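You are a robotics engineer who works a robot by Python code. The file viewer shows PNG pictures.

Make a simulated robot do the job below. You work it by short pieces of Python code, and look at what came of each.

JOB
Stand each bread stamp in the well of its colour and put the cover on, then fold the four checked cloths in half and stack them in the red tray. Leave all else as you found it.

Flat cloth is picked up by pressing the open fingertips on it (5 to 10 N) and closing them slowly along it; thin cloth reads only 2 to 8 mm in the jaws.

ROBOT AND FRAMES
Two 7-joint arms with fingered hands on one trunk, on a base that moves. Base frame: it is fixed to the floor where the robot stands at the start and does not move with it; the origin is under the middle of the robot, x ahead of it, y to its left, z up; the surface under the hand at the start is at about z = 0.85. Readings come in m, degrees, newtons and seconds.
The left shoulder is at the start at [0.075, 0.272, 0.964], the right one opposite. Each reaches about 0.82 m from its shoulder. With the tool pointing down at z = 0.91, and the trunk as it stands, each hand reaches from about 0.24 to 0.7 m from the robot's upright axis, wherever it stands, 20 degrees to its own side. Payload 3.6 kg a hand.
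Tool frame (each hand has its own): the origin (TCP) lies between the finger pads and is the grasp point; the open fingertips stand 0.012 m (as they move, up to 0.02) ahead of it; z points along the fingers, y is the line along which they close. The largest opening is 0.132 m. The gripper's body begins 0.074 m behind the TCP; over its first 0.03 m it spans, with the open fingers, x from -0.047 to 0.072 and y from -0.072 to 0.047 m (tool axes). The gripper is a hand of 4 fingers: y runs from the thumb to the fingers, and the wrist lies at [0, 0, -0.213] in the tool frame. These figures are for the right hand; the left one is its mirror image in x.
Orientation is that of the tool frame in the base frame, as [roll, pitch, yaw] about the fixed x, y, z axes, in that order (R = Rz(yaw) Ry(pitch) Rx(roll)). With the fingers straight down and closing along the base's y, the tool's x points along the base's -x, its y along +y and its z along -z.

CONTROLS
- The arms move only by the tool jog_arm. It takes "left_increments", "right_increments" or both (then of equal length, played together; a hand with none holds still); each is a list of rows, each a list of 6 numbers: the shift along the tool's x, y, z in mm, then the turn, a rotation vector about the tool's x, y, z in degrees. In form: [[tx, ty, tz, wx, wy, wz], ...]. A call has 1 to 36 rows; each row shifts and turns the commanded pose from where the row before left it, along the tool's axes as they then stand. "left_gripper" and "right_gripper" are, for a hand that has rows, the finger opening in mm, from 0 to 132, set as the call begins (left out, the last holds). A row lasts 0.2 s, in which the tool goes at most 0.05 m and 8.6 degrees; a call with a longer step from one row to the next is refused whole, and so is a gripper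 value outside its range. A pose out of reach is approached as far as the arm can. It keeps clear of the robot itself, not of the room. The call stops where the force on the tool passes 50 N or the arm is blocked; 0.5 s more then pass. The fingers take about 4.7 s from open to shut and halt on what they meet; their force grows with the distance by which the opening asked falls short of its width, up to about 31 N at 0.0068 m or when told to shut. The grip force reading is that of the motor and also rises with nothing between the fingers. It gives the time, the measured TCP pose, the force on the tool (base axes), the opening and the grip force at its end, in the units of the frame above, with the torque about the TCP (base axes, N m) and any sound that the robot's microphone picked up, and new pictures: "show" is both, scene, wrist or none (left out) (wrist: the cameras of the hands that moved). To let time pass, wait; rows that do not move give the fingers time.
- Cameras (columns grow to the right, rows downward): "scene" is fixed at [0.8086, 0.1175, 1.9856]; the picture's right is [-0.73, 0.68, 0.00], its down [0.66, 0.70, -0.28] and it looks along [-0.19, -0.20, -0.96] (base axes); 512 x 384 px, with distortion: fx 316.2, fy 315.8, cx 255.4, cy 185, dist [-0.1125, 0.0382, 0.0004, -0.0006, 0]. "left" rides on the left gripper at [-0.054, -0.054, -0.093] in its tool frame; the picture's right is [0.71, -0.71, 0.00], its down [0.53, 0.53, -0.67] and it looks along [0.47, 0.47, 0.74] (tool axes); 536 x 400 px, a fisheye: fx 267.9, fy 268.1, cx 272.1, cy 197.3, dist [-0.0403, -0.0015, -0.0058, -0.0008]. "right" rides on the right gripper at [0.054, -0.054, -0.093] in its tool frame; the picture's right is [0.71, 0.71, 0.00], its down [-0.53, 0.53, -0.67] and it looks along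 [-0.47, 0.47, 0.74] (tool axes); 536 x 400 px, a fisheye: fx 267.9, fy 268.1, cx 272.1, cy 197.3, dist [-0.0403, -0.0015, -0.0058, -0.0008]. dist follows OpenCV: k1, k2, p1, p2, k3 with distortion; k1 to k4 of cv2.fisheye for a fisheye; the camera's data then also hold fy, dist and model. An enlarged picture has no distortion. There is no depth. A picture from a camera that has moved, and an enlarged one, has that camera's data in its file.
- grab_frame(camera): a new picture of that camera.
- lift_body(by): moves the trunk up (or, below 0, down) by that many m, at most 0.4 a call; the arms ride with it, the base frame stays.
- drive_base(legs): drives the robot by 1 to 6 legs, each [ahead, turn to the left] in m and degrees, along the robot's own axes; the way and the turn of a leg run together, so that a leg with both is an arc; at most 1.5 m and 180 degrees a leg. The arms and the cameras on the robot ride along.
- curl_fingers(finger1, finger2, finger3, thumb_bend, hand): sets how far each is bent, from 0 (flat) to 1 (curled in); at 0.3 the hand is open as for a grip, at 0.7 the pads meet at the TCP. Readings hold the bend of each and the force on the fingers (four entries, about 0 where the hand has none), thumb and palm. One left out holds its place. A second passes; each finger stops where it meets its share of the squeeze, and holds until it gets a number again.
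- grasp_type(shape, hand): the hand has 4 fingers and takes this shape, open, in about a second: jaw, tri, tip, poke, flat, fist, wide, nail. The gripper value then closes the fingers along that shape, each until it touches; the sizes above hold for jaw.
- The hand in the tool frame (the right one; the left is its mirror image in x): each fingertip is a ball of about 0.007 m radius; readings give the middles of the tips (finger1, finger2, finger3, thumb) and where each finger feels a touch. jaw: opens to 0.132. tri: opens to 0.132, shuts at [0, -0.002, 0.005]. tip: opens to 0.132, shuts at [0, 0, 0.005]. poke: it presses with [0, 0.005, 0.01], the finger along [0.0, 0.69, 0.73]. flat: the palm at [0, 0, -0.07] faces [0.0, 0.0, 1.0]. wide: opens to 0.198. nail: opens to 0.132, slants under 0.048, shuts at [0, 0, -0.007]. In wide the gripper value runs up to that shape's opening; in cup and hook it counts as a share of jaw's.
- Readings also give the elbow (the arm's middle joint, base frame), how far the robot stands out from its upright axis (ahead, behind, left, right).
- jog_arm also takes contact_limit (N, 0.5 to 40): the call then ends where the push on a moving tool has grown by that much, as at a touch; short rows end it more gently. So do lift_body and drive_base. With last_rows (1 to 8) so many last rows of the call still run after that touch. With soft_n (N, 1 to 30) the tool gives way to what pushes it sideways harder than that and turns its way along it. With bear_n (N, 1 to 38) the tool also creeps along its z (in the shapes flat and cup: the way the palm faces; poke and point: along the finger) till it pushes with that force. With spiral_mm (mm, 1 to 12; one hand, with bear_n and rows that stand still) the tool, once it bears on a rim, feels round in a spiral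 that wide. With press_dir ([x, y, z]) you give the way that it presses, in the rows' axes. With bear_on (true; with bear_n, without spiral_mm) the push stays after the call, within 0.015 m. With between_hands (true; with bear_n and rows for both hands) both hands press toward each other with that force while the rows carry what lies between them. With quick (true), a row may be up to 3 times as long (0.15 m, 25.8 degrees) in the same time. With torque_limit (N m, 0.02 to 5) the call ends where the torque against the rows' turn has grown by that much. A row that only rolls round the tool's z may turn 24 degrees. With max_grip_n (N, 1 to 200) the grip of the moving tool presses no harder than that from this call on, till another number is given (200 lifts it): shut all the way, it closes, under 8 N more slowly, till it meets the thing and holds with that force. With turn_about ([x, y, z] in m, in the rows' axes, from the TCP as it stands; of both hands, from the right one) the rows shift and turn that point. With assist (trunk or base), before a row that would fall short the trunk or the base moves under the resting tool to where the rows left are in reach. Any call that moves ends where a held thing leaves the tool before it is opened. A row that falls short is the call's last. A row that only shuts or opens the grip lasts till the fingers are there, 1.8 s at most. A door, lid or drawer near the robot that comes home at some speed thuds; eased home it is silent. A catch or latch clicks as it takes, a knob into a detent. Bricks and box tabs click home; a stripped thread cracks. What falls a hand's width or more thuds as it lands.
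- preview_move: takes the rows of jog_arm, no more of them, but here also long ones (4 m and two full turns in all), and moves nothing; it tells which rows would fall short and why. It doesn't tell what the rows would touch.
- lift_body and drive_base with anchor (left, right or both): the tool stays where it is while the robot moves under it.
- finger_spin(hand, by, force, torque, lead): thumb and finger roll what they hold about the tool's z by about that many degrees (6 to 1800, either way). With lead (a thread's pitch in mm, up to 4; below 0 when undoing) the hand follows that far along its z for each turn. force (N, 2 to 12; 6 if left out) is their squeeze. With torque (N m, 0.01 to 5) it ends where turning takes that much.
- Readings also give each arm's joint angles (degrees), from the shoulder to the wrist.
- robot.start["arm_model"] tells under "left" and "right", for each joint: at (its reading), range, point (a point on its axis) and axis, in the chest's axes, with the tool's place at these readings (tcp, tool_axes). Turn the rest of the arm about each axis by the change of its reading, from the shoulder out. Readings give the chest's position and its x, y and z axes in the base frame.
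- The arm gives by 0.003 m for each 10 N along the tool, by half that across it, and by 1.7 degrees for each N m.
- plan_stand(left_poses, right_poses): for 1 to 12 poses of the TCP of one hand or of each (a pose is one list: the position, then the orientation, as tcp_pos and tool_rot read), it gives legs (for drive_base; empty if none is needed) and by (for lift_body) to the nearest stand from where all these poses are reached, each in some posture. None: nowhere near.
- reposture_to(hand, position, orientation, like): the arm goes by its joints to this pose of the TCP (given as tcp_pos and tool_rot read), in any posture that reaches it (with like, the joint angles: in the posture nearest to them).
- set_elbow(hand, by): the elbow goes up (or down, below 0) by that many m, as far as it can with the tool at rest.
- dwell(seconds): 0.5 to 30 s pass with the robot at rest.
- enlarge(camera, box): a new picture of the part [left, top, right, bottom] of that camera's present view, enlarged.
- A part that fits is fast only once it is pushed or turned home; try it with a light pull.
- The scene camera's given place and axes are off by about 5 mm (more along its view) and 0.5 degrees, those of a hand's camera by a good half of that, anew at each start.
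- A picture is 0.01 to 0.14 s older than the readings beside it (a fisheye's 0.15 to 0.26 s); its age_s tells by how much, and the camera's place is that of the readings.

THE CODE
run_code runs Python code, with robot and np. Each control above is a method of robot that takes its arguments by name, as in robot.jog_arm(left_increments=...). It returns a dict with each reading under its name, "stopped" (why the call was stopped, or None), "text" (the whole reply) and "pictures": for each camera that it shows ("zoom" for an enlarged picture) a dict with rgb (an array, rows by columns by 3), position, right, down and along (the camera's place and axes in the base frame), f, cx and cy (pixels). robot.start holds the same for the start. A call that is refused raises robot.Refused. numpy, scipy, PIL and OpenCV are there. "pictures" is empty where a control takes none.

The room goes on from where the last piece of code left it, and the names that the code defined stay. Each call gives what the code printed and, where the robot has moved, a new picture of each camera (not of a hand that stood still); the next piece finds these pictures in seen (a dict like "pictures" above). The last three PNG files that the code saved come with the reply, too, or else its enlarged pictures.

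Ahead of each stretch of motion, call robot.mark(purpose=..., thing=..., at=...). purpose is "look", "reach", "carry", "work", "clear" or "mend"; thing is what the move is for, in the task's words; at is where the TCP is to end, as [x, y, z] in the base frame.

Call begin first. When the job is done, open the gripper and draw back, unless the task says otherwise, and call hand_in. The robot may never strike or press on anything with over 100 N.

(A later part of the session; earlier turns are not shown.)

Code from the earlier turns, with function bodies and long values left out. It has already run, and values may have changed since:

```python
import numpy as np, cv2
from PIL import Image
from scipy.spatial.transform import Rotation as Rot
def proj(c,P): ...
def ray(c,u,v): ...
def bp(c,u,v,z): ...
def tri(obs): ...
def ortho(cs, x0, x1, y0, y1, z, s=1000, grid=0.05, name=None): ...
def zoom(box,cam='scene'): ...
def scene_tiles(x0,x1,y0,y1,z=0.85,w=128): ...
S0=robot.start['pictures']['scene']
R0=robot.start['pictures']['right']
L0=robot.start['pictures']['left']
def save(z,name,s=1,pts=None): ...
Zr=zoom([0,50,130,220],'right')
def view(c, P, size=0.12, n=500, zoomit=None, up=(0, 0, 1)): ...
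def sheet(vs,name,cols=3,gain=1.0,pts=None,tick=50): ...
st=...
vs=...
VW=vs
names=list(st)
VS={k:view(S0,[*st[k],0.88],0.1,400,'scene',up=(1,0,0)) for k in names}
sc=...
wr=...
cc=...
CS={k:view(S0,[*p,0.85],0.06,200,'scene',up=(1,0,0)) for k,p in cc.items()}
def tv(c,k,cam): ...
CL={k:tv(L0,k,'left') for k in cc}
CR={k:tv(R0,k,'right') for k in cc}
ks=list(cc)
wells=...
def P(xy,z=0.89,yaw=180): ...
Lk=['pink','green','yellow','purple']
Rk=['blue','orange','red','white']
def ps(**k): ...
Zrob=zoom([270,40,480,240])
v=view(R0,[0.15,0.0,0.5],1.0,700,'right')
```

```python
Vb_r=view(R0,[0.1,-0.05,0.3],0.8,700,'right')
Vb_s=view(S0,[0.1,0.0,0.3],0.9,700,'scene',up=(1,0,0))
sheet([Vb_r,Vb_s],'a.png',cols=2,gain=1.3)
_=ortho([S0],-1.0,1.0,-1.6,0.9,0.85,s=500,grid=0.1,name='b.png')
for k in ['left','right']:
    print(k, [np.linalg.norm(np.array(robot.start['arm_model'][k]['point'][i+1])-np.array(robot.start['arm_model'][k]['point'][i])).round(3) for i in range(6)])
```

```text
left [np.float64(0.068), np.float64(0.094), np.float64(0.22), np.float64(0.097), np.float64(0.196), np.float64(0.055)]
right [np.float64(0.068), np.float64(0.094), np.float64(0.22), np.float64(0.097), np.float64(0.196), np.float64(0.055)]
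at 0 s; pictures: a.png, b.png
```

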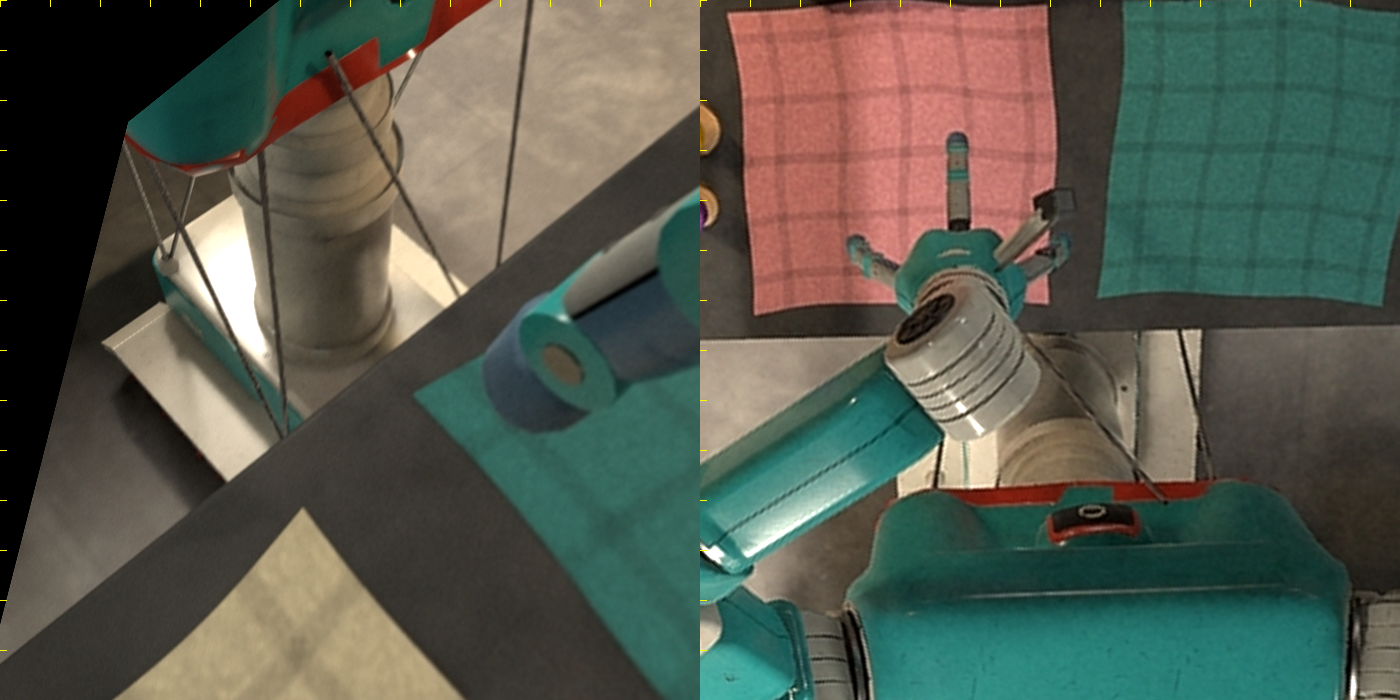

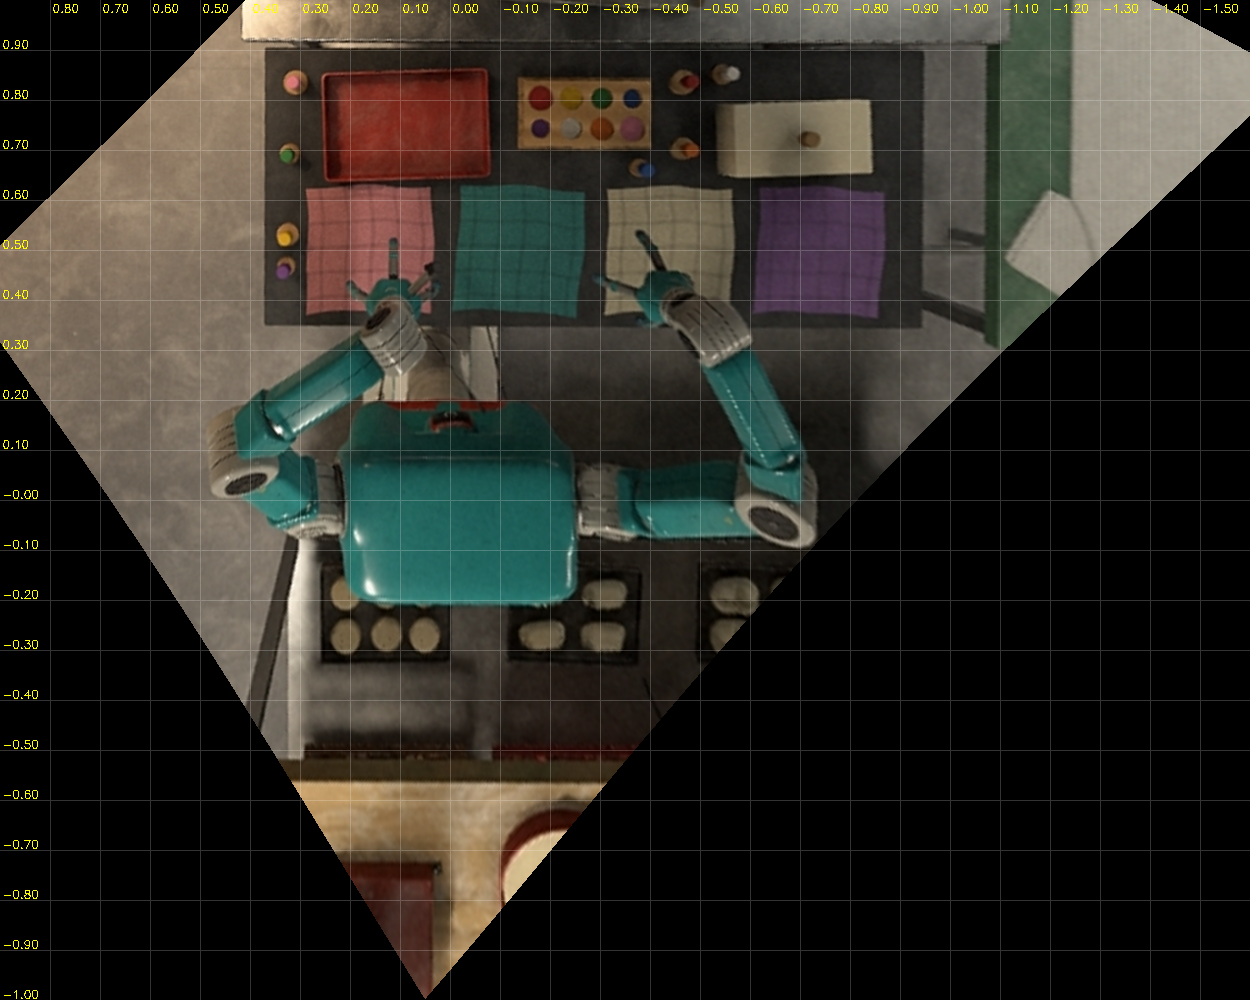

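```python
# base plate edges: right edge in scene & right cam
def plane_line(c,p1,p2):
    n=np.cross(ray(c,*p1),ray(c,*p2)); n/=np.linalg.norm(n); return n,n@np.array(c['position'])
def hit(c,uv,pl):
    w=ray(c,*uv); p=np.array(c['position']); return p+w*(pl[1]-pl[0]@p)/(pl[0]@w)
plR=plane_line(Vb_s,(501,332),(495,475)); plL=plane_line(Vb_s,(194,470),(197,495))
print('plate rear right corner',hit(Vb_r,(103,342),plR),'edge',hit(Vb_r,(226,478),plR))
for z in (0.1,0.15,0.2,0.25,0.3): print(z,bp(Vb_s,497,420,z).round(3),bp(Vb_s,196,480,z).round(3),bp(Vb_r,103,342,z).round(3),bp(Vb_r,226,478,z).round(3))
print('cable top',tri([(Vb_s,467,501),(Vb_r,329,54)]))
AM=robot.start['arm_model']
def fk(h,q):
    m=AM[h]; R=np.eye(3); t=np.zeros(3); ax=[]; pt=[]
    for i in range(7):
        a=np.array(m['axis'][i]); a=a/np.linalg.norm(a); p=np.array(m['point'][i])
        ax.append(R@a); pt.append(R@p+t)
        Ri=Rot.from_rotvec(a*np.radians(q[i]-m['at'][i])).as_matrix()
        t=R@(p-Ri@p)+t; R=R@Ri
    return R@np.array(m['tcp'])+t, R@np.array(m['tool_axes']).T, np.array(ax), np.array(pt)
for h in ('left','right'):
    p,R,ax,pt=fk(h,AM[h]['at']); C=np.array(robot.start['chest axes']).T
    print(h,C@p+robot.start['chest position'],(C@R).round(3))
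    q=list(AM[h]['at'])
    # max shoulder-wrist
    ds=[]
    for e in range(2,60,6):
        q[3]=e; pt=fk(h,q)[3]; ds.append(np.linalg.norm(pt[5]-pt[1]).round(3))
    print(ds)
```

```text
plate rear right corner [-0.21872832 -0.23090069  0.11445179] edge [ 0.06315178 -0.22754485  0.12917492]
0.1 [-0.104 -0.233  0.1  ] [-0.187  0.214  0.1  ] [-0.228 -0.229  0.1  ] [ 0.052 -0.224  0.1  ]
0.15 [-0.079 -0.224  0.15 ] [-0.161  0.212  0.15 ] [-0.195 -0.235  0.15 ] [ 0.071 -0.23   0.15 ]
0.2 [-0.055 -0.214  0.2  ] [-0.134  0.209  0.2  ] [-0.162 -0.242  0.2  ] [ 0.09  -0.237  0.2  ]
0.25 [-0.031 -0.205  0.25 ] [-0.108  0.207  0.25 ] [-0.129 -0.248  0.25 ] [ 0.11  -0.243  0.25 ]
0.3 [-0.007 -0.196  0.3  ] [-0.082  0.204  0.3  ] [-0.096 -0.254  0.3  ] [ 0.129 -0.25   0.3  ]
cable top (array([ 0.12245457, -0.08574148,  0.75333793]), array([0.0019, 0.0019]))
left [0.47985195 0.123      1.01992189] [[-1.     0.003 -0.001]
 [ 0.003  1.     0.006]
 [ 0.001  0.006 -1.   ]]
[np.float64(0.601), np.float64(0.603), np.float64(0.603), np.float64(0.601), np.float64(0.598), np.float64(0.593), np.float64(0.586), np.float64(0.578), np.float64(0.569), np.float64(0.557)]
right [ 0.49725714 -0.3037      1.02746834] [[-1.     0.     0.007]
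 [ 0.     1.     0.   ]
 [-0.007  0.    -1.   ]]
[np.float64(0.601), np.float64(0.603), np.float64(0.603), np.float64(0.601), np.float64(0.598), np.float64(0.593), np.float64(0.586), np.float64(0.578), np.float64(0.569), np.float64(0.557)]
at 0 s; pictures: none, as the robot has not moved
```

```python
def Rz(a): return Rot.from_euler('z',a,degrees=True).as_matrix()
def rpy(r): return Rot.from_euler('xyz',r,degrees=True).as_matrix()
def torpy(R): return Rot.from_matrix(R).as_euler('xyz',degrees=True)
def DOWN(yaw): return rpy([180,0,yaw])
C0=np.array(robot.start['chest axes']).T; c0=np.array(robot.start['chest position'])
def chest(bx,by,hd,lift):
    R=Rz(hd); return R@(c0+[0,0,lift])+[bx,by,0], R@C0
def rodr(a,th):
    K=np.array([[0,-a[2],a[1]],[a[2],0,-a[0]],[-a[1],a[0],0]]); return np.eye(3)+np.sin(th)*K+(1-np.cos(th))*K@K
MM={h:dict(a=[np.array(a)/np.linalg.norm(a) for a in AM[h]['axis']],p=[np.array(p) for p in AM[h]['point']],at=np.array(AM[h]['at']),rg=np.array(AM[h]['range']),tcp=np.array(AM[h]['tcp']),T=Rot.from_matrix(np.array(AM[h]['tool_axes']).T).as_matrix()) for h in ('left','right')}
def fk(h,q):
    m=MM[h]; R=np.eye(3); t=np.zeros(3); ax=np.zeros((7,3)); pt=np.zeros((7,3)); d=np.radians(np.array(q)-m['at'])
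    for i in range(7):
        a=m['a'][i]; p=m['p'][i]; ax[i]=R@a; pt[i]=R@p+t
        R=R@rodr(a,d[i]); t=pt[i]-R@p
    return R@m['tcp']+t,R@m['T'],ax,pt
def ik(h,ch,p,R,q0=None,it=120,freeyaw=False,marg=3):
    cp,cR=ch; pl=cR.T@(np.array(p)-cp); Rl=cR.T@R; m=MM[h]
    q=np.array(m['at'] if q0 is None else q0,float); lo=m['rg'][:,0]+marg; hi=m['rg'][:,1]-marg
    for k in range(it):
        t,Rt,ax,pt=fk(h,q); ew=cv2.Rodrigues(Rl@Rt.T)[0].ravel()
        J=np.vstack([np.cross(ax,t-pt).T,0.3*ax.T])
        if freeyaw:
            z=Rl[:,2]; ew=np.cross(Rt[:,2],z); J[3:]-=np.outer(z,z)@J[3:]
        e=np.r_[pl-t,0.3*ew]
        if np.linalg.norm(e)<2e-4: break
        n=np.linalg.norm(e); e2=e*min(1,0.05/n)
        w=np.ones(7)
        for _ in range(2):
            Jw=J*w; dq=np.degrees(Jw.T@np.linalg.solve(Jw@Jw.T+4e-4*np.eye(6),e2))
            bad=((q+dq<lo)|(q+dq>hi))&(w>0)
            if not bad.any(): break
            w[bad]=0
        q=np.clip(q+dq,lo,hi)
    return q,np.linalg.norm(e),cR@pt[3]+cp,cR@Rt
def test(h,stand,pts,z=0.89):
    ch=chest(*stand); out=[]
    for k,xy in pts.items():
        q,e,el,R=ik(h,ch,[xy[0],xy[1],xy[2] if len(xy)>2 else z],DOWN(180),freeyaw=True)
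        out.append((k,round(e*1000),q.round().astype(int).tolist(),el.round(2).tolist(),round(torpy(R)[2])))
    return out
Lp={**{'s_'+k:st[k] for k in Lk},**{'w_'+k:wells[k] for k in Lk}}
for stand in [(0.1,-0.04,-60,0.2),(0.12,-0.02,-45,0.2),(0.15,-0.05,-35,0.2),(0.03,-0.0,-70,0.2)]:
    print(stand)
    for o in test('left',stand,Lp): print('  ',o)
```

```text
(0.1, -0.04, -60, 0.2)
   ('s_pink', 0, [97, 133, -137, 65, -53, 62, -24], [0.57, 0.26, 1.22], -109)
   ('s_green', 0, [51, 143, -125, 102, -27, 35, -94], [0.52, 0.24, 1.32], -163)
   ('s_yellow', 0, [26, 144, -137, 126, 39, 22, -86], [0.53, 0.2, 1.36], -80)
   ('s_purple', 0, [-3, 126, -133, 133, -101, -45, -116], [0.61, 0.17, 1.3], 114)
   ('w_pink', 0, [104, 61, -115, 67, -61, 65, -37], [0.66, -0.1, 1.21], 157)
   ('w_green', 0, [102, 69, -116, 65, -60, 65, -37], [0.67, -0.06, 1.21], 167)
   ('w_yellow', 0, [104, 80, -119, 78, -64, 62, -37], [0.68, -0.0, 1.23], 165)
   ('w_purple', 0, [110, 94, -123, 103, -76, 60, -37], [0.68, 0.07, 1.24], 152)
(0.12, -0.02, -45, 0.2)
   ('s_pink', 0, [124, 121, -144, 76, -72, 67, -38], [0.57, 0.35, 1.21], -143)
   ('s_green', 0, [83, 141, -114, 113, -76, 56, -31], [0.46, 0.4, 1.26], -147)
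   ('s_yellow', 55, [12, 139, -104, 141, -87, -8, 169], [0.6, 0.23, 1.32], 51)
   ('s_purple', 35, [7, 144, -109, 139, 54, 19, -169], [0.52, 0.27, 1.37], -146)
   ('w_pink', 2, [99, 17, -108, 11, -56, 82, -37], [0.56, -0.13, 1.13], 176)
   ('w_green', 0, [98, 29, -110, 21, -55, 79, -37], [0.61, -0.08, 1.14], 180)
   ('w_yellow', 0, [103, 49, -112, 54, -59, 69, -37], [0.66, -0.0, 1.19], 170)
   ('w_purple', 0, [108, 64, -115, 87, -68, 61, -36], [0.67, 0.07, 1.23], 154)
(0.15, -0.05, -35, 0.2)
   ('s_pink', 0, [111, 107, -135, 79, -64, 61, -37], [0.58, 0.35, 1.23], -143)
   ('s_green', 0, [120, 141, -128, 114, -92, 76, -37], [0.44, 0.44, 1.17], -157)
   ('s_yellow', 28, [11, 143, -82, 141, -73, 7, -169], [0.45, 0.35, 1.35], 67)
   ('s_purple', 46, [-4, 144, -91, 138, 54, 19, -169], [0.52, 0.29, 1.36], -148)
   ('w_pink', 8, [102, 7, -105, 12, -59, 81, -35], [0.56, -0.12, 1.13], 177)
   ('w_green', 4, [100, 15, -107, 11, -57, 82, -37], [0.6, -0.09, 1.13], -177)
   ('w_yellow', 0, [105, 37, -110, 51, -59, 70, -37], [0.66, -0.0, 1.19], 170)
   ('w_purple', 0, [110, 52, -113, 85, -68, 62, -36], [0.67, 0.08, 1.23], 153)
(0.03, -0.0, -70, 0.2)
   ('s_pink', 0, [143, 137, -144, 21, -83, 83, -49], [0.57, 0.19, 1.14], -121)
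   ('s_green', 0, [64, 143, -139, 86, -25, 43, -72], [0.49, 0.23, 1.29], -141)
   ('s_yellow', 0, [29, 140, -144, 117, 40, 29, -149], [0.51, 0.17, 1.34], -151)
   ('s_purple', 0, [5, 124, -142, 125, -106, -47, -107], [0.57, 0.14, 1.29], 107)
   ('w_pink', 0, [97, 67, -116, 49, -54, 69, -37], [0.59, -0.13, 1.19], 171)
   ('w_green', 0, [93, 72, -118, 42, -49, 71, -38], [0.6, -0.1, 1.18], -177)
   ('w_yellow', 0, [98, 84, -122, 59, -53, 65, -37], [0.62, -0.04, 1.21], -179)
   ('w_purple', 0, [109, 101, -128, 88, -69, 61, -37], [0.62, 0.05, 1.23], 166)
at 0 s; pictures: none, as the robot has not moved
```

```python
ZB=zoom([152,153,240,231]); ZB2=zoom([152,155,220,206]); ZB3=zoom([168,180,236,231])
VBr=view(R0,[0.77,-0.265,0.865],0.32,1000,'right')
sheet([VBr],'a.png',cols=1,gain=1.5)
_=ortho([ZB,ZB2,ZB3],0.68,0.87,-0.42,-0.11,0.868,s=4000,grid=0.02,name='b.png')
ZC=zoom([95,72,185,155])
save(ZC,'c.png',2)
```

```text
at 0 s; pictures: a.png, b.png, c.png
```

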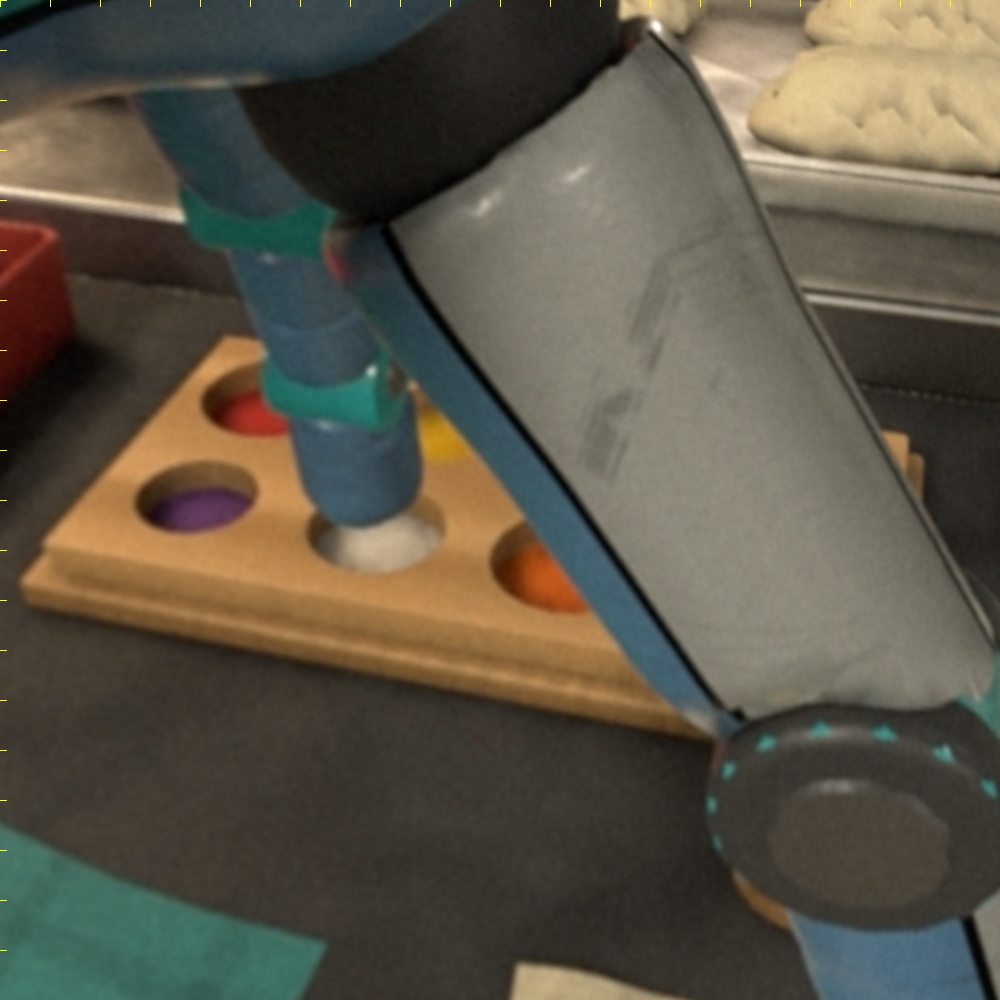

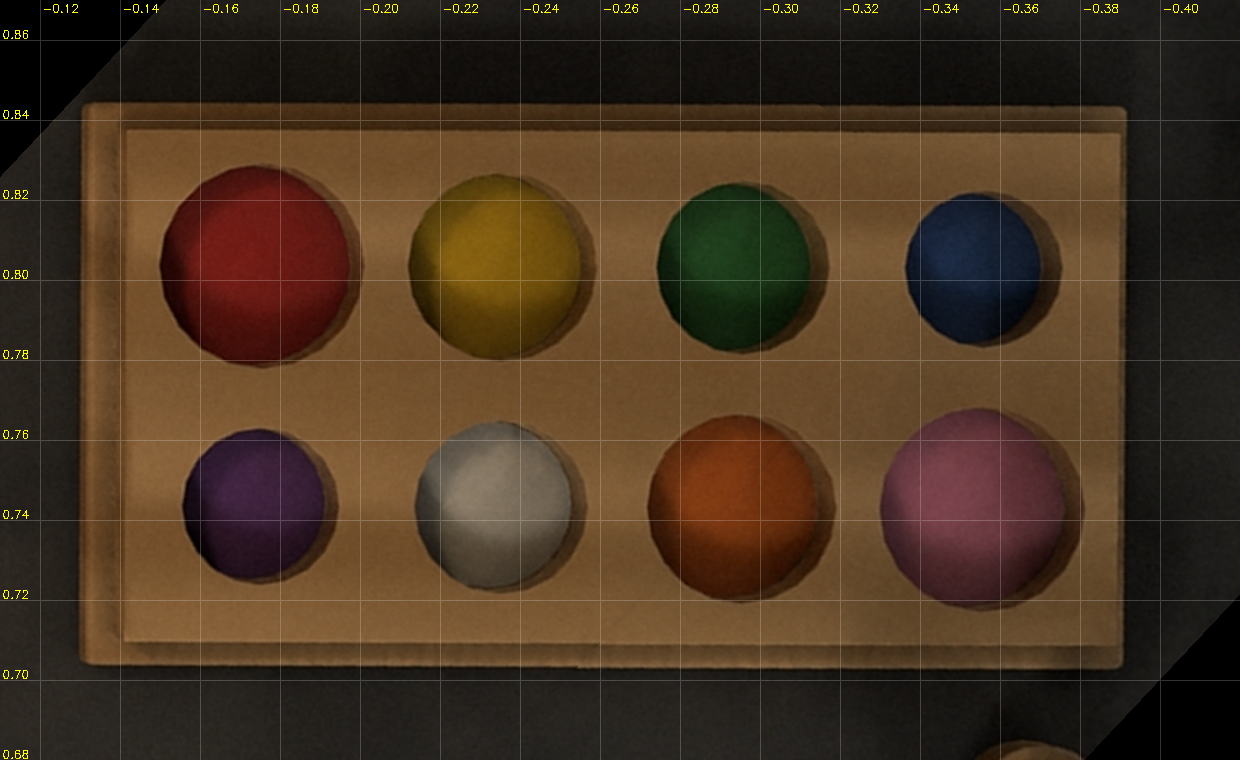

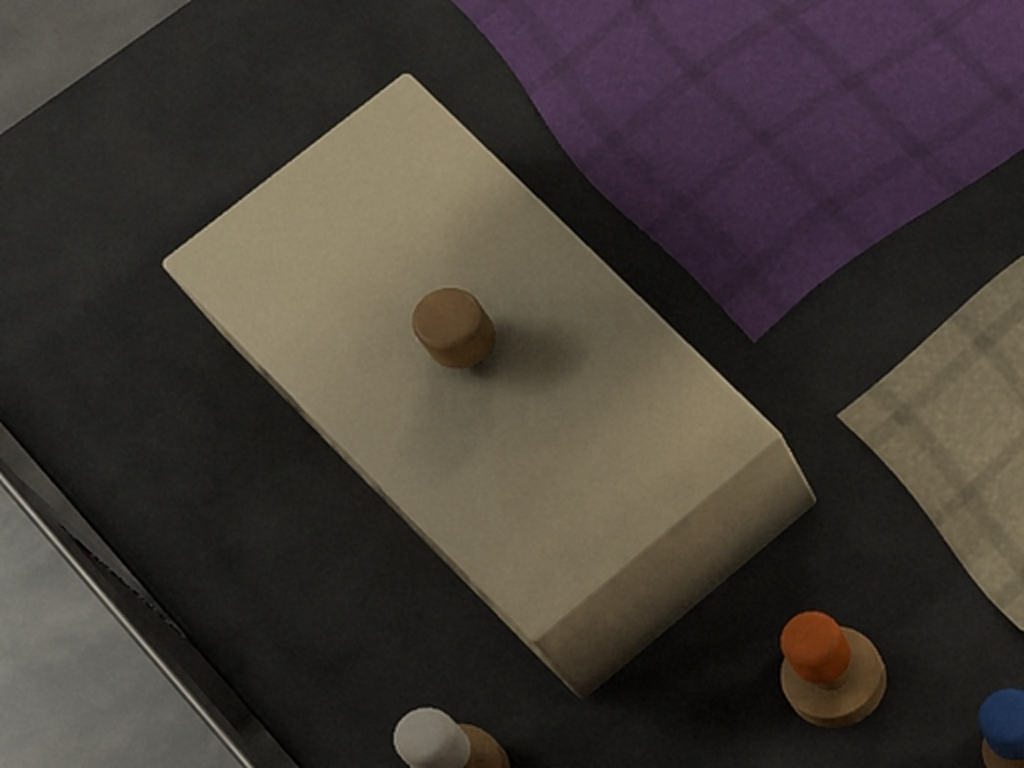

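```python
def o2w(px,py,x1,y1,s): return x1-(py+.5)/s, y1-(px+.5)/s
def zc(u,v): return ((u+.5)/2-.5,(v+.5)/2-.5)
# board corners: triangulate
for nm,(px,py),uv in [('top nl',(123,641),(46,545)),('top fl',(127,130),(227,338)),('top fr',(1121,133),(909,434)),('purple',(261,506),(197,496)),('low nl',(90,664),(21,584))]:
    X=np.r_[o2w(px,py,0.87,-0.11,4000),0.868]; u,v=proj(ZB,X)[0]
    print(nm,X.round(4),*tri([(ZB,u,v),(VBr,*uv)]))
print('cover bottom',bp(ZC,*zc(582,698),0.85).round(4),bp(ZC,*zc(817,499),0.85).round(4))
for z in (0.91,0.915,0.92,0.925):
    cs=[bp(ZC,*zc(*p),z) for p in [(536,644),(781,434),(408,71),(161,263)]]
    print(z,np.round(cs,4)[:,:2].tolist(),np.mean(cs,0).round(4),[np.linalg.norm(cs[i]-cs[i-1]).round(4) for i in range(4)])
print('cover top corner',tri([(ZC,*zc(781,434)),(Zr,*zc(249,660))]),tri([(ZC,*zc(817,499)),(Zr,*zc(408,643))]),tri([(ZC,*zc(536,644)),(Zr,*zc(276,902))]))
for z in (0.94,0.95,0.955,0.96): print('knob top',bp(ZC,*zc(448,319),z).round(4))
import itertools,time
t0=time.time()
def score(h,stand,pts):
    ch=chest(*stand); res=[]
    for k,xy in pts.items():
        p=np.array([xy[0],xy[1],xy[2] if len(xy)>2 else 0.89])
        sh=ch[1]@MM[h]['p'][1]+ch[0]
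        res.append(np.linalg.norm(p+[0,0,0.267]-sh))
    return np.round(res,3)
for e in (110,120,130,140,144):
    q=list(AM['left']['at']); q[3]=e; pt=fk('left',q)[3]; print(e,np.linalg.norm(pt[5]-pt[1]).round(3))
print(list(Lp))
for stand in [(0.1,-0.04,-60,0.2),(0.1,-0.06,-70,0.1),(0.1,-0.03,-80,0.1),(0.1,0,-90,0.1),(0.08,-0.08,-65,0.1)]: print(stand,score('left',stand,Lp))
```

```text
top nl [ 0.7096 -0.1409  0.868 ] [ 0.70873475 -0.14025172  0.86694697] [0.0011 0.0011]
top fl [ 0.8374 -0.1419  0.868 ] [ 0.83658737 -0.14056793  0.86879701] [0.0013 0.0013]
top fr [ 0.8366 -0.3904  0.868 ] [ 0.83652273 -0.38934745  0.86998457] [0.0001 0.0001]
purple [ 0.7434 -0.1754  0.868 ] [ 0.74258529 -0.17423382  0.86825499] [0.0013 0.0013]
low nl [ 0.7039 -0.1326  0.868 ] [ 0.70158418 -0.1340595   0.85612938] [0.0017 0.0017]
cover bottom [ 0.7907 -0.5296  0.85  ] [ 0.6537 -0.5341  0.85  ]
0.91 [[0.7907, -0.5282], [0.6537, -0.5344], [0.6621, -0.7909], [0.7999, -0.7863]] [ 0.7266 -0.66    0.91  ] [np.float64(0.2582), np.float64(0.1371), np.float64(0.2566), np.float64(0.1379)]
0.915 [[0.7908, -0.5252], [0.6545, -0.5314], [0.6627, -0.7867], [0.7999, -0.7821]] [ 0.727  -0.6564  0.915 ] [np.float64(0.257), np.float64(0.1364), np.float64(0.2554), np.float64(0.1372)]
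0.92 [[0.7908, -0.5222], [0.6552, -0.5284], [0.6634, -0.7824], [0.7999, -0.7779]] [ 0.7273 -0.6527  0.92  ] [np.float64(0.2558), np.float64(0.1358), np.float64(0.2542), np.float64(0.1366)]
0.925 [[0.7909, -0.5192], [0.6559, -0.5253], [0.6641, -0.7782], [0.8, -0.7737]] [ 0.7277 -0.6491  0.925 ] [np.float64(0.2546), np.float64(0.1352), np.float64(0.253), np.float64(0.136)]
cover top corner (array([ 0.65352067, -0.53538572,  0.90888684]), array([0.0003, 0.0003])) (array([ 0.65344921, -0.53537056,  0.84776296]), array([0., 0.])) (array([ 0.79052134, -0.52986408,  0.90946017]), array([0.0011, 0.0011]))
knob top [ 0.727  -0.6555  0.94  ]
knob top [ 0.7278 -0.6481  0.95  ]
knob top [ 0.7282 -0.6444  0.955 ]
knob top [ 0.7286 -0.6407  0.96  ]
110 0.393
120 0.351
130 0.307
140 0.261
144 0.242
['s_pink', 's_green', 's_yellow', 's_purple', 'w_pink', 'w_green', 'w_yellow', 'w_purple']
(0.1, -0.04, -60, 0.2) [0.54  0.431 0.336 0.314 0.536 0.541 0.506 0.423]
(0.1, -0.06, -70, 0.1) [0.579 0.484 0.405 0.389 0.492 0.504 0.476 0.397]
(0.1, -0.03, -80, 0.1) [0.591 0.498 0.422 0.407 0.48  0.495 0.468 0.392]
(0.1, 0, -90, 0.1) [0.609 0.518 0.442 0.426 0.475 0.494 0.47  0.395]
(0.08, -0.08, -65, 0.1) [0.595 0.496 0.41  0.391 0.512 0.526 0.498 0.42 ]
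at 0 s; pictures: none, as the robot has not moved
```

```python
S=dict(robot.start)
def pose(h,s=None):
    s=s or S; return np.array(s[h+'_tcp_pos'],float),rpy(s[h+'_tool_rot'])
def rows_from(p0,R0,poses):
    rows=[]; p,R=np.array(p0,float),R0
    for q,Q in poses:
        q=np.array(q,float)
        rows.append([*(R.T@(q-p)*1000),*np.degrees(Rot.from_matrix(R.T@Q).as_rotvec())]); p,R=q,Q
    return [[float(round(x,3)) for x in r] for r in rows]
def emu(stand,p,R):
    # world pose for a robot at 'stand' -> equal pose for the robot as it stands now
    bx,by,hd,lift=stand; cp,cR=chest(bx,by,hd,lift)
    np_,nR=np.array(S['chest position']),np.array(S['chest axes']).T
    M=nR@cR.T
    return M@(np.array(p)-cp)+np_,M@R
def prev(h,poses):
    p,R=pose(h)
    try: return robot.preview_move(**{h+'_increments':rows_from(p,R,poses)})
    except robot.Refused as e: return {'text':'REFUSED '+str(e)}
def cyc(stand,seq):
    return [emu(stand,[xy[0],xy[1],z],DOWN(y)) for xy,z,y in seq]
stand=(0.1,-0.06,-65,0.1)
seq=[(wells['purple'],0.9,180),(st['yellow'],0.96,200),(st['yellow'],0.89,200),(wells['yellow'],0.9,180),(st['green'],0.89,200),(wells['green'],0.9,180),(st['pink'],0.89,200),(wells['pink'],0.9,180)]
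r=prev('left',cyc(stand,seq)); print(r)
```

```text
{'text': 'REFUSED row 8 goes too far'}
at 0 s; pictures: scene
```

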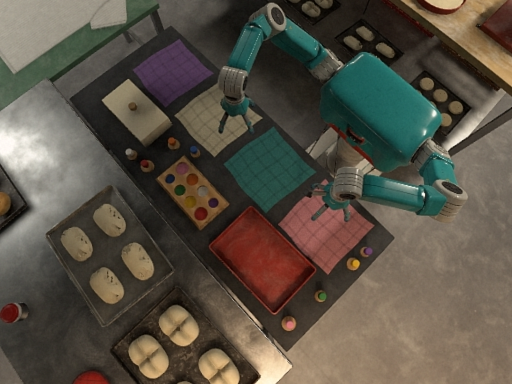

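```python
seq=[(wells['purple'],0.9,180),(st['yellow'],0.96,200),(st['yellow'],0.89,200),(wells['yellow'],0.9,180),(st['pink'],0.89,200),(wells['pink'],0.9,180)]
t0=time.time()
r=prev('left',cyc(stand,seq)); print(r, time.time()-t0)
for stand in [(0.1,-0.03,-60,0.1),(0.1,-0.05,-55,0.15),(0.14,-0.08,-45,0.1)]:
    print(stand,prev('left',cyc(stand,seq))['text'])
```

```text
{'stopped': None, 'text': 'left hand would fall short: row 2, 3, 4 (row 2: joint 2 at its end (1 is at the shoulder); short by 0.379 m and 14.0 degrees; another posture of the arm reaches the last pose; with assist the robot looks for a place from which the rows are in reach)\nleft fingertips at the last pose, as now bent (base frame): [[0.571, 0.522, 0.797], [0.474, 0.487, 0.797], [0.51, 0.39, 0.797], [0.607, 0.425, 0.797]]', 'left hand would fall short': 'row 2, 3, 4 (row 2: joint 2 at its end (1 is at the shoulder); short by 0.379 m and 14.0 degrees; another posture of the arm reaches the last pose; with assist the robot looks for a place from which the rows are in reach)', 'left fingertips at the last pose, as now bent (base frame)': [[0.571, 0.522, 0.797], [0.474, 0.487, 0.797], [0.51, 0.39, 0.797], [0.607, 0.425, 0.797]], 'pictures': {}} 0.40271615982055664
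(0.1, -0.03, -60, 0.1) left hand would fall short: row 2, 3, 4 (row 2: joint 2 at its end (1 is at the shoulder); short by 0.303 m and 11.0 degrees; another posture of the arm reaches the last pose; with assist the robot looks for a place from which the rows are in reach)
left fingertips at the last pose, as now bent (base frame): [[0.641, 0.455, 0.797], [0.541, 0.428, 0.797], [0.568, 0.329, 0.797], [0.667, 0.356, 0.797]]
(0.1, -0.05, -55, 0.15) left hand would fall short: row 2, 3, 4 (row 2: joint 2 at its end (1 is at the shoulder); short by 0.272 m and 10.0 degrees; another posture of the arm reaches the last pose; with assist the robot looks for a place from which the rows are in reach)
left fingertips at the last pose, as now bent (base frame): [[0.662, 0.409, 0.747], [0.56, 0.391, 0.747], [0.578, 0.29, 0.747], [0.68, 0.307, 0.747]]
(0.14, -0.08, -45, 0.1) left hand would fall short: row 2, 3, 4 (row 2: joint 2 at its end (1 is at the shoulder); short by 0.227 m and 8.0 degrees; another posture of the arm reaches the last pose; with assist the robot looks for a place from which the rows are in reach)
left fingertips at the last pose, as now bent (base frame): [[0.673, 0.281, 0.797], [0.57, 0.281, 0.797], [0.57, 0.178, 0.797], [0.673, 0.178, 0.797]]
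at 0 s; pictures: scene
```

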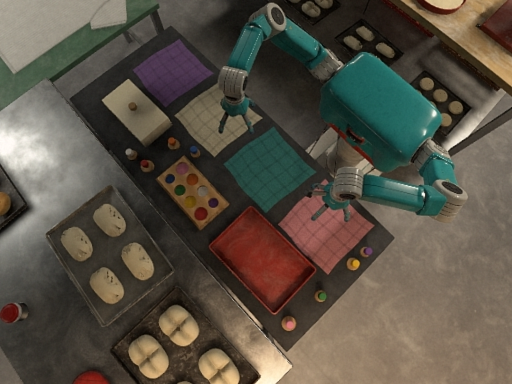

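```python
def ok(h,poses):
    r=prev(h,poses); return 'would fall short' not in r['text'] and 'REFUSED' not in r['text'], r['text']
t0=time.time()
for lift in (0.0,0.1,0.2):
    print('lift',lift,' rows: azimuth from shoulder; cols r=0.25..0.6')
    for az in (-75,-60,-45,-30,0,30,60,75,90,100,110,120):
        s=''
        for r_ in (0.25,0.3,0.35,0.4,0.45,0.5,0.55,0.575,0.6):
            pts=[]
            for a in np.linspace(-20,az,3):
                pts.append(([0.075+r_*np.cos(np.radians(a))*1,0.272+r_*np.sin(np.radians(a)),0.89-lift],DOWN(180+ (a+20)*0.6)))
            o,t=ok('left',pts); s+=' O' if o else ' .'
        print('%4d'%az,s)
print(time.time()-t0)
```

```text
lift 0.0  rows: azimuth from shoulder; cols r=0.25..0.6
 -75  . . . . . . . . .
 -60  . . O O O . . . .
 -45  O O O O O O . . .
 -30  O O O O O O O O .
   0  O O O O O O O O .
  30  O O O O O O O O .
  60  O O O O O O O O .
  75  . . . O O O O O .
  90  . . . . . O O O .
 100  . . . . . . O O .
 110  . . . . . . . O .
 120  . . . . . . . . .
lift 0.1  rows: azimuth from shoulder; cols r=0.25..0.6
 -75  . . . . . . . . .
 -60  . O O O O . . . .
 -45  O O O O O O O . .
 -30  O O O O O O O O .
   0  O O O O O O O O O
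  30  O O O O O O O O O
  60  O O O O O O O O O
  75  . . . O O O O O O
  90  . . . . . O O O O
 100  . . . . . O O O O
 110  . . . . . . O O O
 120  . . . . . . . . .
lift 0.2  rows: azimuth from shoulder; cols r=0.25..0.6
 -75  . . . . . . . . .
 -60  . O O O O . . . .
 -45  O O O O O O O . .
 -30  O O O O O O O O O
   0  O O O O O O O O O
  30  O O O O O O O O O
  60  O O O O O O O O O
  75  . O O O O O O O O
  90  . . O O O O O O O
 100  . . O O O O O O O
 110  . . O O O O O O O
 120  . . . O . . . . O
56.674734592437744
at 0 s; pictures: scene
```

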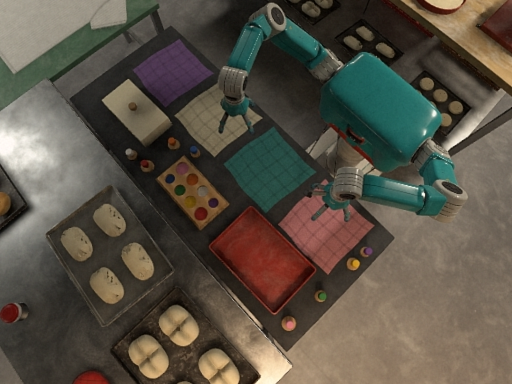

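```python
for stand in [(0.113,-0.113,-45,0.2),(0.113,-0.113,-45,0.25),(0.113,-0.113,-45,0.3),(0.11,-0.12,-40,0.25)]:
    for yw,ys in [(180,225),(135,200)]:
        seq=[(wells['purple'],0.9,yw),((0.7,0.1),0.96,(yw+ys)/2),(st['yellow'],0.96,ys),(st['yellow'],0.89,ys),((0.7,0.1),0.96,(yw+ys)/2),(wells['yellow'],0.9,yw),(st['green'],0.96,ys),(wells['green'],0.9,yw)]
        o1=ok('left',cyc(stand,seq))
        seq=[(wells['green'],0.9,yw),(st['pink'],0.96,ys),(st['pink'],0.89,ys),(wells['pink'],0.96,yw),(wells['pink'],0.89,yw)]
        o2=ok('left',cyc(stand,seq))
        print(stand,yw,ys,o1[0] or o1[1][:150],o2[0] or o2[1][:150])
VT_s=view(S0,[0.75,0.09,0.88],0.42,700,'scene',up=(1,0,0))
VT_l=view(L0,[0.68,0.22,0.88],0.25,700,'left')
VT_r=view(R0,[0.72,-0.03,0.88],0.3,700,'right')
sheet([VT_s,VT_l,VT_r],'a.png',cols=3,gain=1.4)
```

```text
(0.113, -0.113, -45, 0.2) 180 225 left hand would fall short: row 3, 4, 5 (row 3: joint 2 at its end (1 is at the shoulder); short by 0.207 m and 17.0 degrees; another posture of the a True
(0.113, -0.113, -45, 0.2) 135 200 left hand would fall short: row 3, 4, 5 (row 3: joint 2 at its end (1 is at the shoulder); short by 0.207 m and 24.0 degrees; another posture of the a True
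(0.113, -0.113, -45, 0.25) 180 225 left hand would fall short: row 3, 4 (row 3: joint 2 at its end (1 is at the shoulder); short by 0.153 m and 12.0 degrees; another posture of the arm  True
(0.113, -0.113, -45, 0.25) 135 200 left hand would fall short: row 3, 4 (row 3: joint 2 at its end (1 is at the shoulder); short by 0.153 m and 17.0 degrees; another posture of the arm  True
(0.113, -0.113, -45, 0.3) 180 225 True True
(0.113, -0.113, -45, 0.3) 135 200 True True
(0.11, -0.12, -40, 0.25) 180 225 left hand would fall short: row 3 (row 3: joint 2 at its end (1 is at the shoulder); short by 0.1 m and 8.0 degrees; another posture of the arm reache True
(0.11, -0.12, -40, 0.25) 135 200 left hand would fall short: row 3 (row 3: joint 2 at its end (1 is at the shoulder); short by 0.1 m and 12.0 degrees; another posture of the arm reach True
at 0 s; pictures: scene
```

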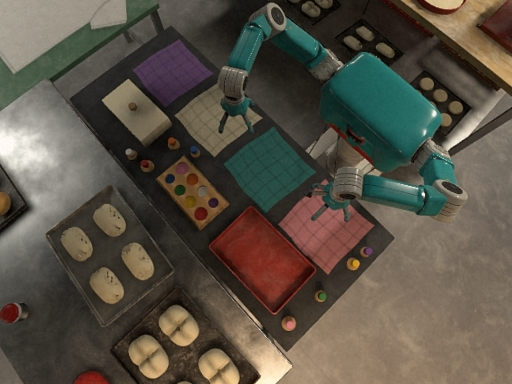

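View /workdir/runs/start0/a.png

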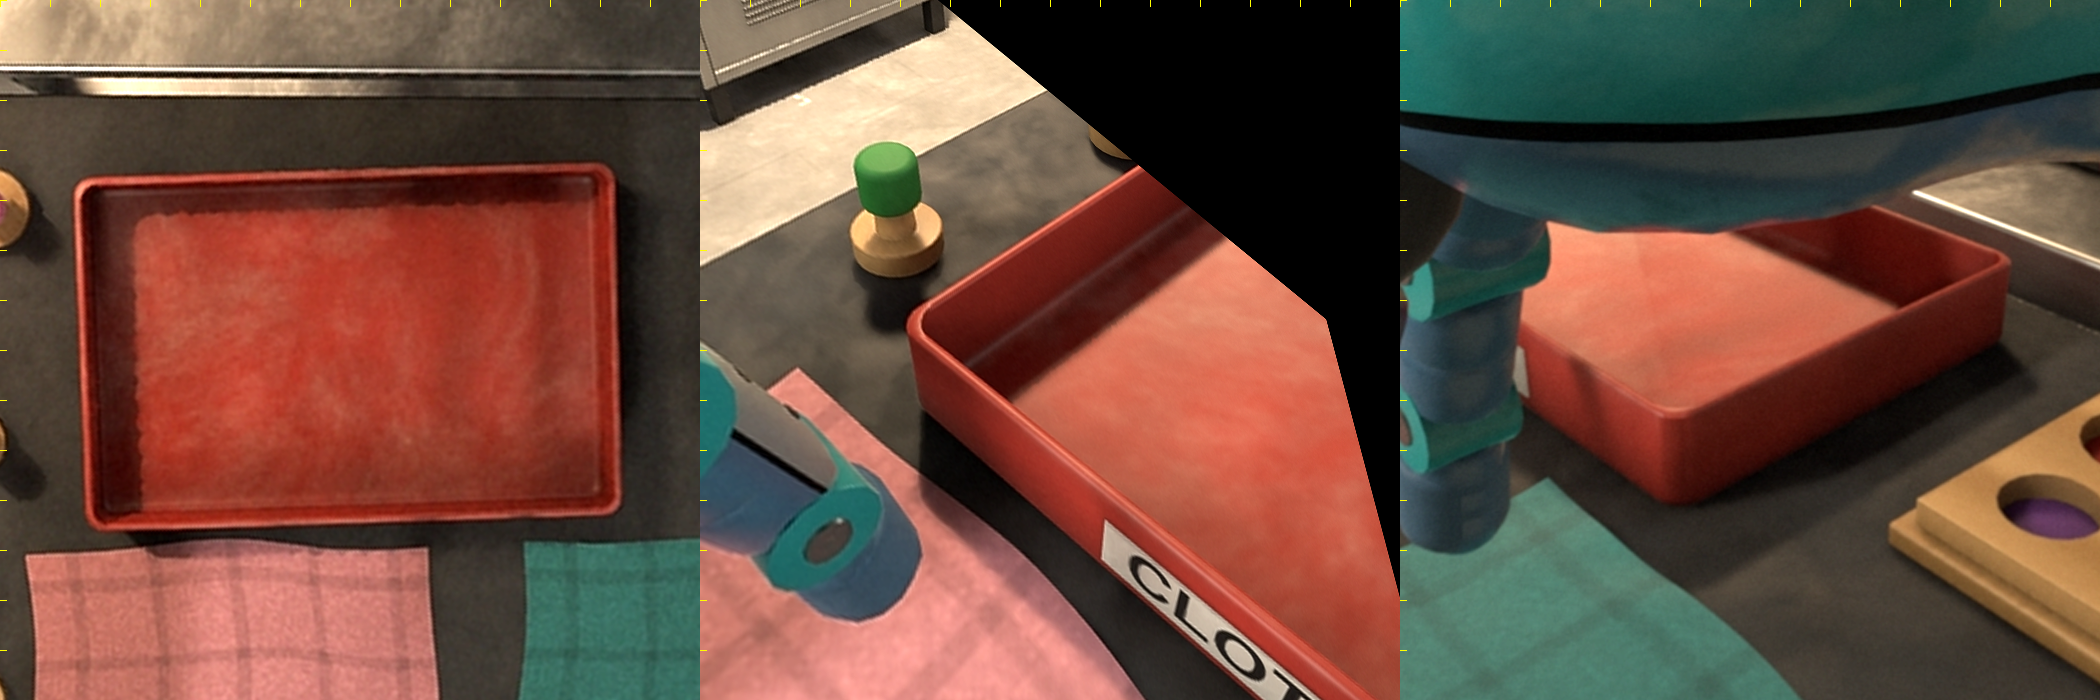

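```python
print('tray rim',tri([(VT_s,616,511),(VT_r,268,411)]),tri([(VT_s,610,168),(VT_r,606,258)]))
from scipy.spatial.transform import Slerp
LOG=[]
def upd(r,show=True):
    global S
    S={**S,**{k:v for k,v in r.items() if k not in('pictures',)}}
    LOG.append({k:v for k,v in r.items() if k!='pictures'})
    return r
def info(h,r=None):
    r=r or S
    print(h,'t',r.get('t'),'pos',r[h+'_tcp_pos'],'rot',r[h+'_tool_rot'],'F',r[h+'_ft_force'],'w',r[h+'_grip_width'],'gf',r[h+'_grip_force'],'ff',r[h+'_finger forces'],'stopped',r.get('stopped'))
def dense(p0,R0,wps,rad=0.04):
    # polyline with rounded corners; wps = [(pos,R or None)]
    P=[np.array(p0,float)]; Rs=[R0]
    for p,R in wps: P.append(np.array(p,float)); Rs.append(Rs[-1] if R is None else R)
    n=len(P)-1
    sl=Slerp(np.arange(n+1),Rot.from_matrix(Rs))
    L=[max(np.linalg.norm(P[i+1]-P[i]),1e-6) for i in range(n)]
    pts=[];us=[]
    a=0
    for i in range(n):
        if i<n-1:
            rr=rad[i] if hasattr(rad,'__len__') else rad
            b=1-min(rr/L[i],0.5 if i>0 else 0.7); a2=min(rr/L[i+1],0.5 if i<n-2 else 0.7)
        else: b=1
        for t in np.linspace(a,b,40): pts.append(P[i]+(P[i+1]-P[i])*t); us.append(i+t)
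        if i<n-1:
            A=P[i]+(P[i+1]-P[i])*b; B=P[i+1]+(P[i+2]-P[i+1])*a2
            for t in np.linspace(0,1,30)[1:-1]:
                pts.append((1-t)**2*A+2*t*(1-t)*P[i+1]+t*t*B); us.append((1-t)**2*(i+b)+2*t*(1-t)*(i+1)+t*t*(i+1+a2))
            a=a2
    pts=np.array(pts); us=np.clip(np.array(us),0,n); return pts,us,sl
def plan(p0,R0,wps,v=0.045,w=7.5,rad=0.04,n=None,ramp=2.0):
    pts,us,sl=dense(p0,R0,wps,rad); Rr=sl(us)
    dp=np.linalg.norm(np.diff(pts,axis=0),axis=1)/v; dr=np.degrees((Rr[:-1].inv()*Rr[1:]).magnitude())/w
    s=np.r_[0,np.cumsum(np.maximum(np.maximum(dp,dr),1e-9))]; T=s[-1]
    N=n or max(1,int(np.ceil(T+min(ramp,T))))
    k=np.arange(N)+.5; sp=np.minimum(1,np.minimum(k,N-k)/max(ramp,1e-6)); c=np.cumsum(sp)/sp.sum()*T
    U=np.interp(c,s,us); X=np.stack([np.interp(c,s,pts[:,j]) for j in range(3)],-1)
    return [(X[i],sl(min(U[i],us[-1])).as_matrix()) for i in range(N)]
def go(h,wps,grip=None,v=0.045,w=7.5,rad=0.04,n=None,hold=0,check=True,ramp=2.0,**kw):
    p,R=pose(h); rows=rows_from(p,R,plan(p,R,wps,v,w,rad,n,ramp))+[[0.]*6]*hold
    if check:
        t=robot.preview_move(**{h+'_increments':rows})['text']
        if 'would fall short' in t: raise RuntimeError(t)
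    a={h+'_increments':rows}
    if grip is not None: a[h+'_gripper']=grip
    r=upd(robot.jog_arm(**a,**kw)); info(h); return r
robot.mark(purpose='reach',thing='purple bread stamp',at=[0.469,0.326,0.888])
r=go('left',[([0.469,0.30,0.99],DOWN(185)),([0.469,0.324,0.935],DOWN(190))],grip=60,v=0.025)
print(r['text'])
```

```text
tray rim (array([ 0.65211488, -0.06746642,  0.89441041]), array([0.0023, 0.0023])) (array([ 0.8560566 , -0.06133538,  0.89411627]), array([0.0031, 0.0031]))
left t 3.5 pos [0.4679, 0.3232, 0.9365] rot [179.8, -0.2, -170.0] F [-0.2, -0.1, 0.0] w 0.0586 gf 0.2 ff [0.0, 0.0, 0.0, 0.0, 0.0, 0.0] stopped None
t: 3.5
left_tcp_pos: [0.4679, 0.3232, 0.9365]
left_tool_rot: [179.8, -0.2, -170.0]
left_ft_force: [-0.2, -0.1, 0.0]
left_wrist_torque: [0.01, -0.02, 0.0]
left_grip_width: 0.0586
left_grip_force: 0.2
left_shape: jaw
left_bend: [0.52, 0.52, 0.52, 0.52]
left_finger forces: [0.0, 0.0, 0.0, 0.0, 0.0, 0.0]
left_fingertips: [[-0.0359, 0.0007, 0.0062], [-0.0009, 0.0363, 0.0059], [0.0368, 0.0004, 0.0067], [0.0002, -0.037, 0.0056]]
left_joint angles: [135.3, 79.5, -106.3, 98.1, -58.5, 92.5, -39.7]
left_elbow: [0.233, 0.49, 1.1252]
right_tcp_pos: [0.4978, -0.3035, 1.0259]
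right_tool_rot: [180.0, 0.3, 180.0]
right_ft_force: [-0.1, 0.0, -0.2]
right_wrist_torque: [-0.01, -0.01, 0.0]
right_grip_width: 0.132
right_grip_force: 0.0
right_shape: jaw
right_bend: [0.3, 0.3, 0.3, 0.3]
right_finger forces: [0.0, 0.0, 0.1, 0.0, 0.0, 0.1]
right_fingertips: [[0.072, 0.0001, 0.0049], [-0.0001, 0.0716, 0.0052], [-0.0719, 0.0003, 0.0045], [-0.0001, -0.0733, 0.005]]
right_joint angles: [149.8, 65.9, -121.1, 77.1, 133.5, -97.5, -60.4]
right_elbow: [0.239, -0.425, 1.1819]
left joints allow a turn about the tool's z of: [130.0, -220.0]
trunk travel left (down, up): [-0.212, 0.464]
robot x, y, heading: [-0.0014, 0.002, 0.0]
stands out: [0.58, 0.25, 0.57, 0.5]
chest position: [0.0378, -0.0004, 0.9339]
chest axes: [[0.9842, 0.0, -0.1768], [0.0, 1.0, 0.0001], [0.1768, -0.0001, 0.9842]]
at 4 s; pictures: scene, left
```

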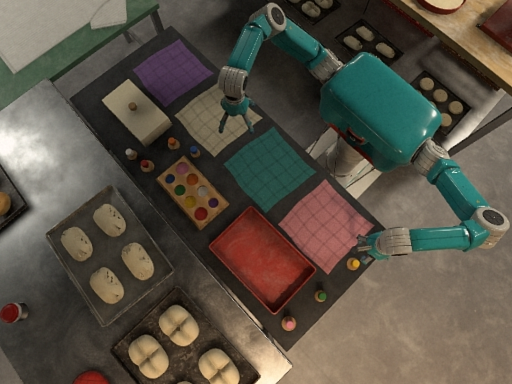

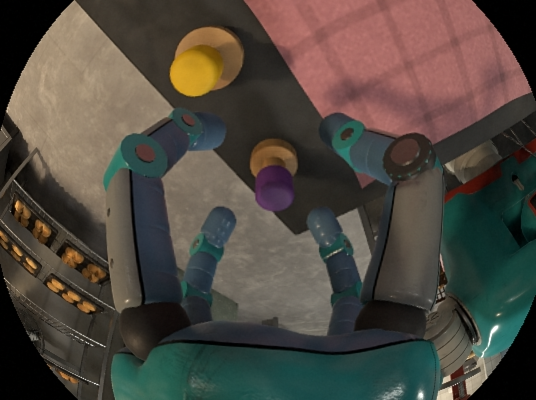

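```python
def circ(c,r,n=48,a0=0,a1=360):
    a=np.radians(np.linspace(a0,a1,n,endpoint=False)); return np.array(c)+r*np.stack([np.cos(a),np.sin(a),0*a],-1)
def tips(h,s=None):
    s=s or S; p,R=pose(h,s); return p+np.array(s[h+'_fingertips'])@R.T
Lc=seen['left']; print({a:b for a,b in Lc.items() if a!='rgb'})
p,R=pose('left'); print('cam in tool',R.T@(Lc['position']-p),R.T@Lc['along'],R.T@Lc['right'])
V1=view(Lc,p+[0,0,-0.02],0.13,900,'left',up=R[:,0]*.7071+R[:,1]*.7071)
def sph(v,c,r):
    d=np.array(c)-v['position']; d/=np.linalg.norm(d); a=np.cross(d,v['down']); a/=np.linalg.norm(a); b=np.cross(d,a)
    t=np.linspace(0,2*np.pi,40); return np.array(c)+r*(np.cos(t)[:,None]*a+np.sin(t)[:,None]*b)
pts=np.vstack([sph(V1,t,0.007) for t in tips('left')]+[circ([0.469,0.326,0.86],0.018),circ([0.469,0.326,0.897],0.013)])
V2=view(seen['scene'],p,0.2,900,'scene',up=(1,0,0))
pts2=np.vstack([sph(V2,t,0.007) for t in tips('left')])
sheet([V1,V2],'a.png',cols=2,pts=[pts,pts2],gain=1.3)
V1a=V1; S1=dict(S); L1=Lc
```

```text
{'position': array([0.5306, 0.2794, 1.0285]), 'right': array([-0.5734, -0.8194,  0.0012]), 'down': array([-0.6063,  0.4252,  0.672 ]), 'along': array([-0.5511,  0.3846, -0.7405]), 'f': 267.9, 'cx': 272.1, 'cy': 197.3, 'fy': 268.1, 'dist': array([-0.0403, -0.0015, -0.0058, -0.0008]), 'model': 'fisheye', 'age_s': 0.23}
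cam in tool [-0.05382019 -0.05370019 -0.09237644] [0.47335474 0.47186107 0.74380847] [ 0.70697596 -0.70738172 -0.00120142]
at 4 s; pictures: a.png
```

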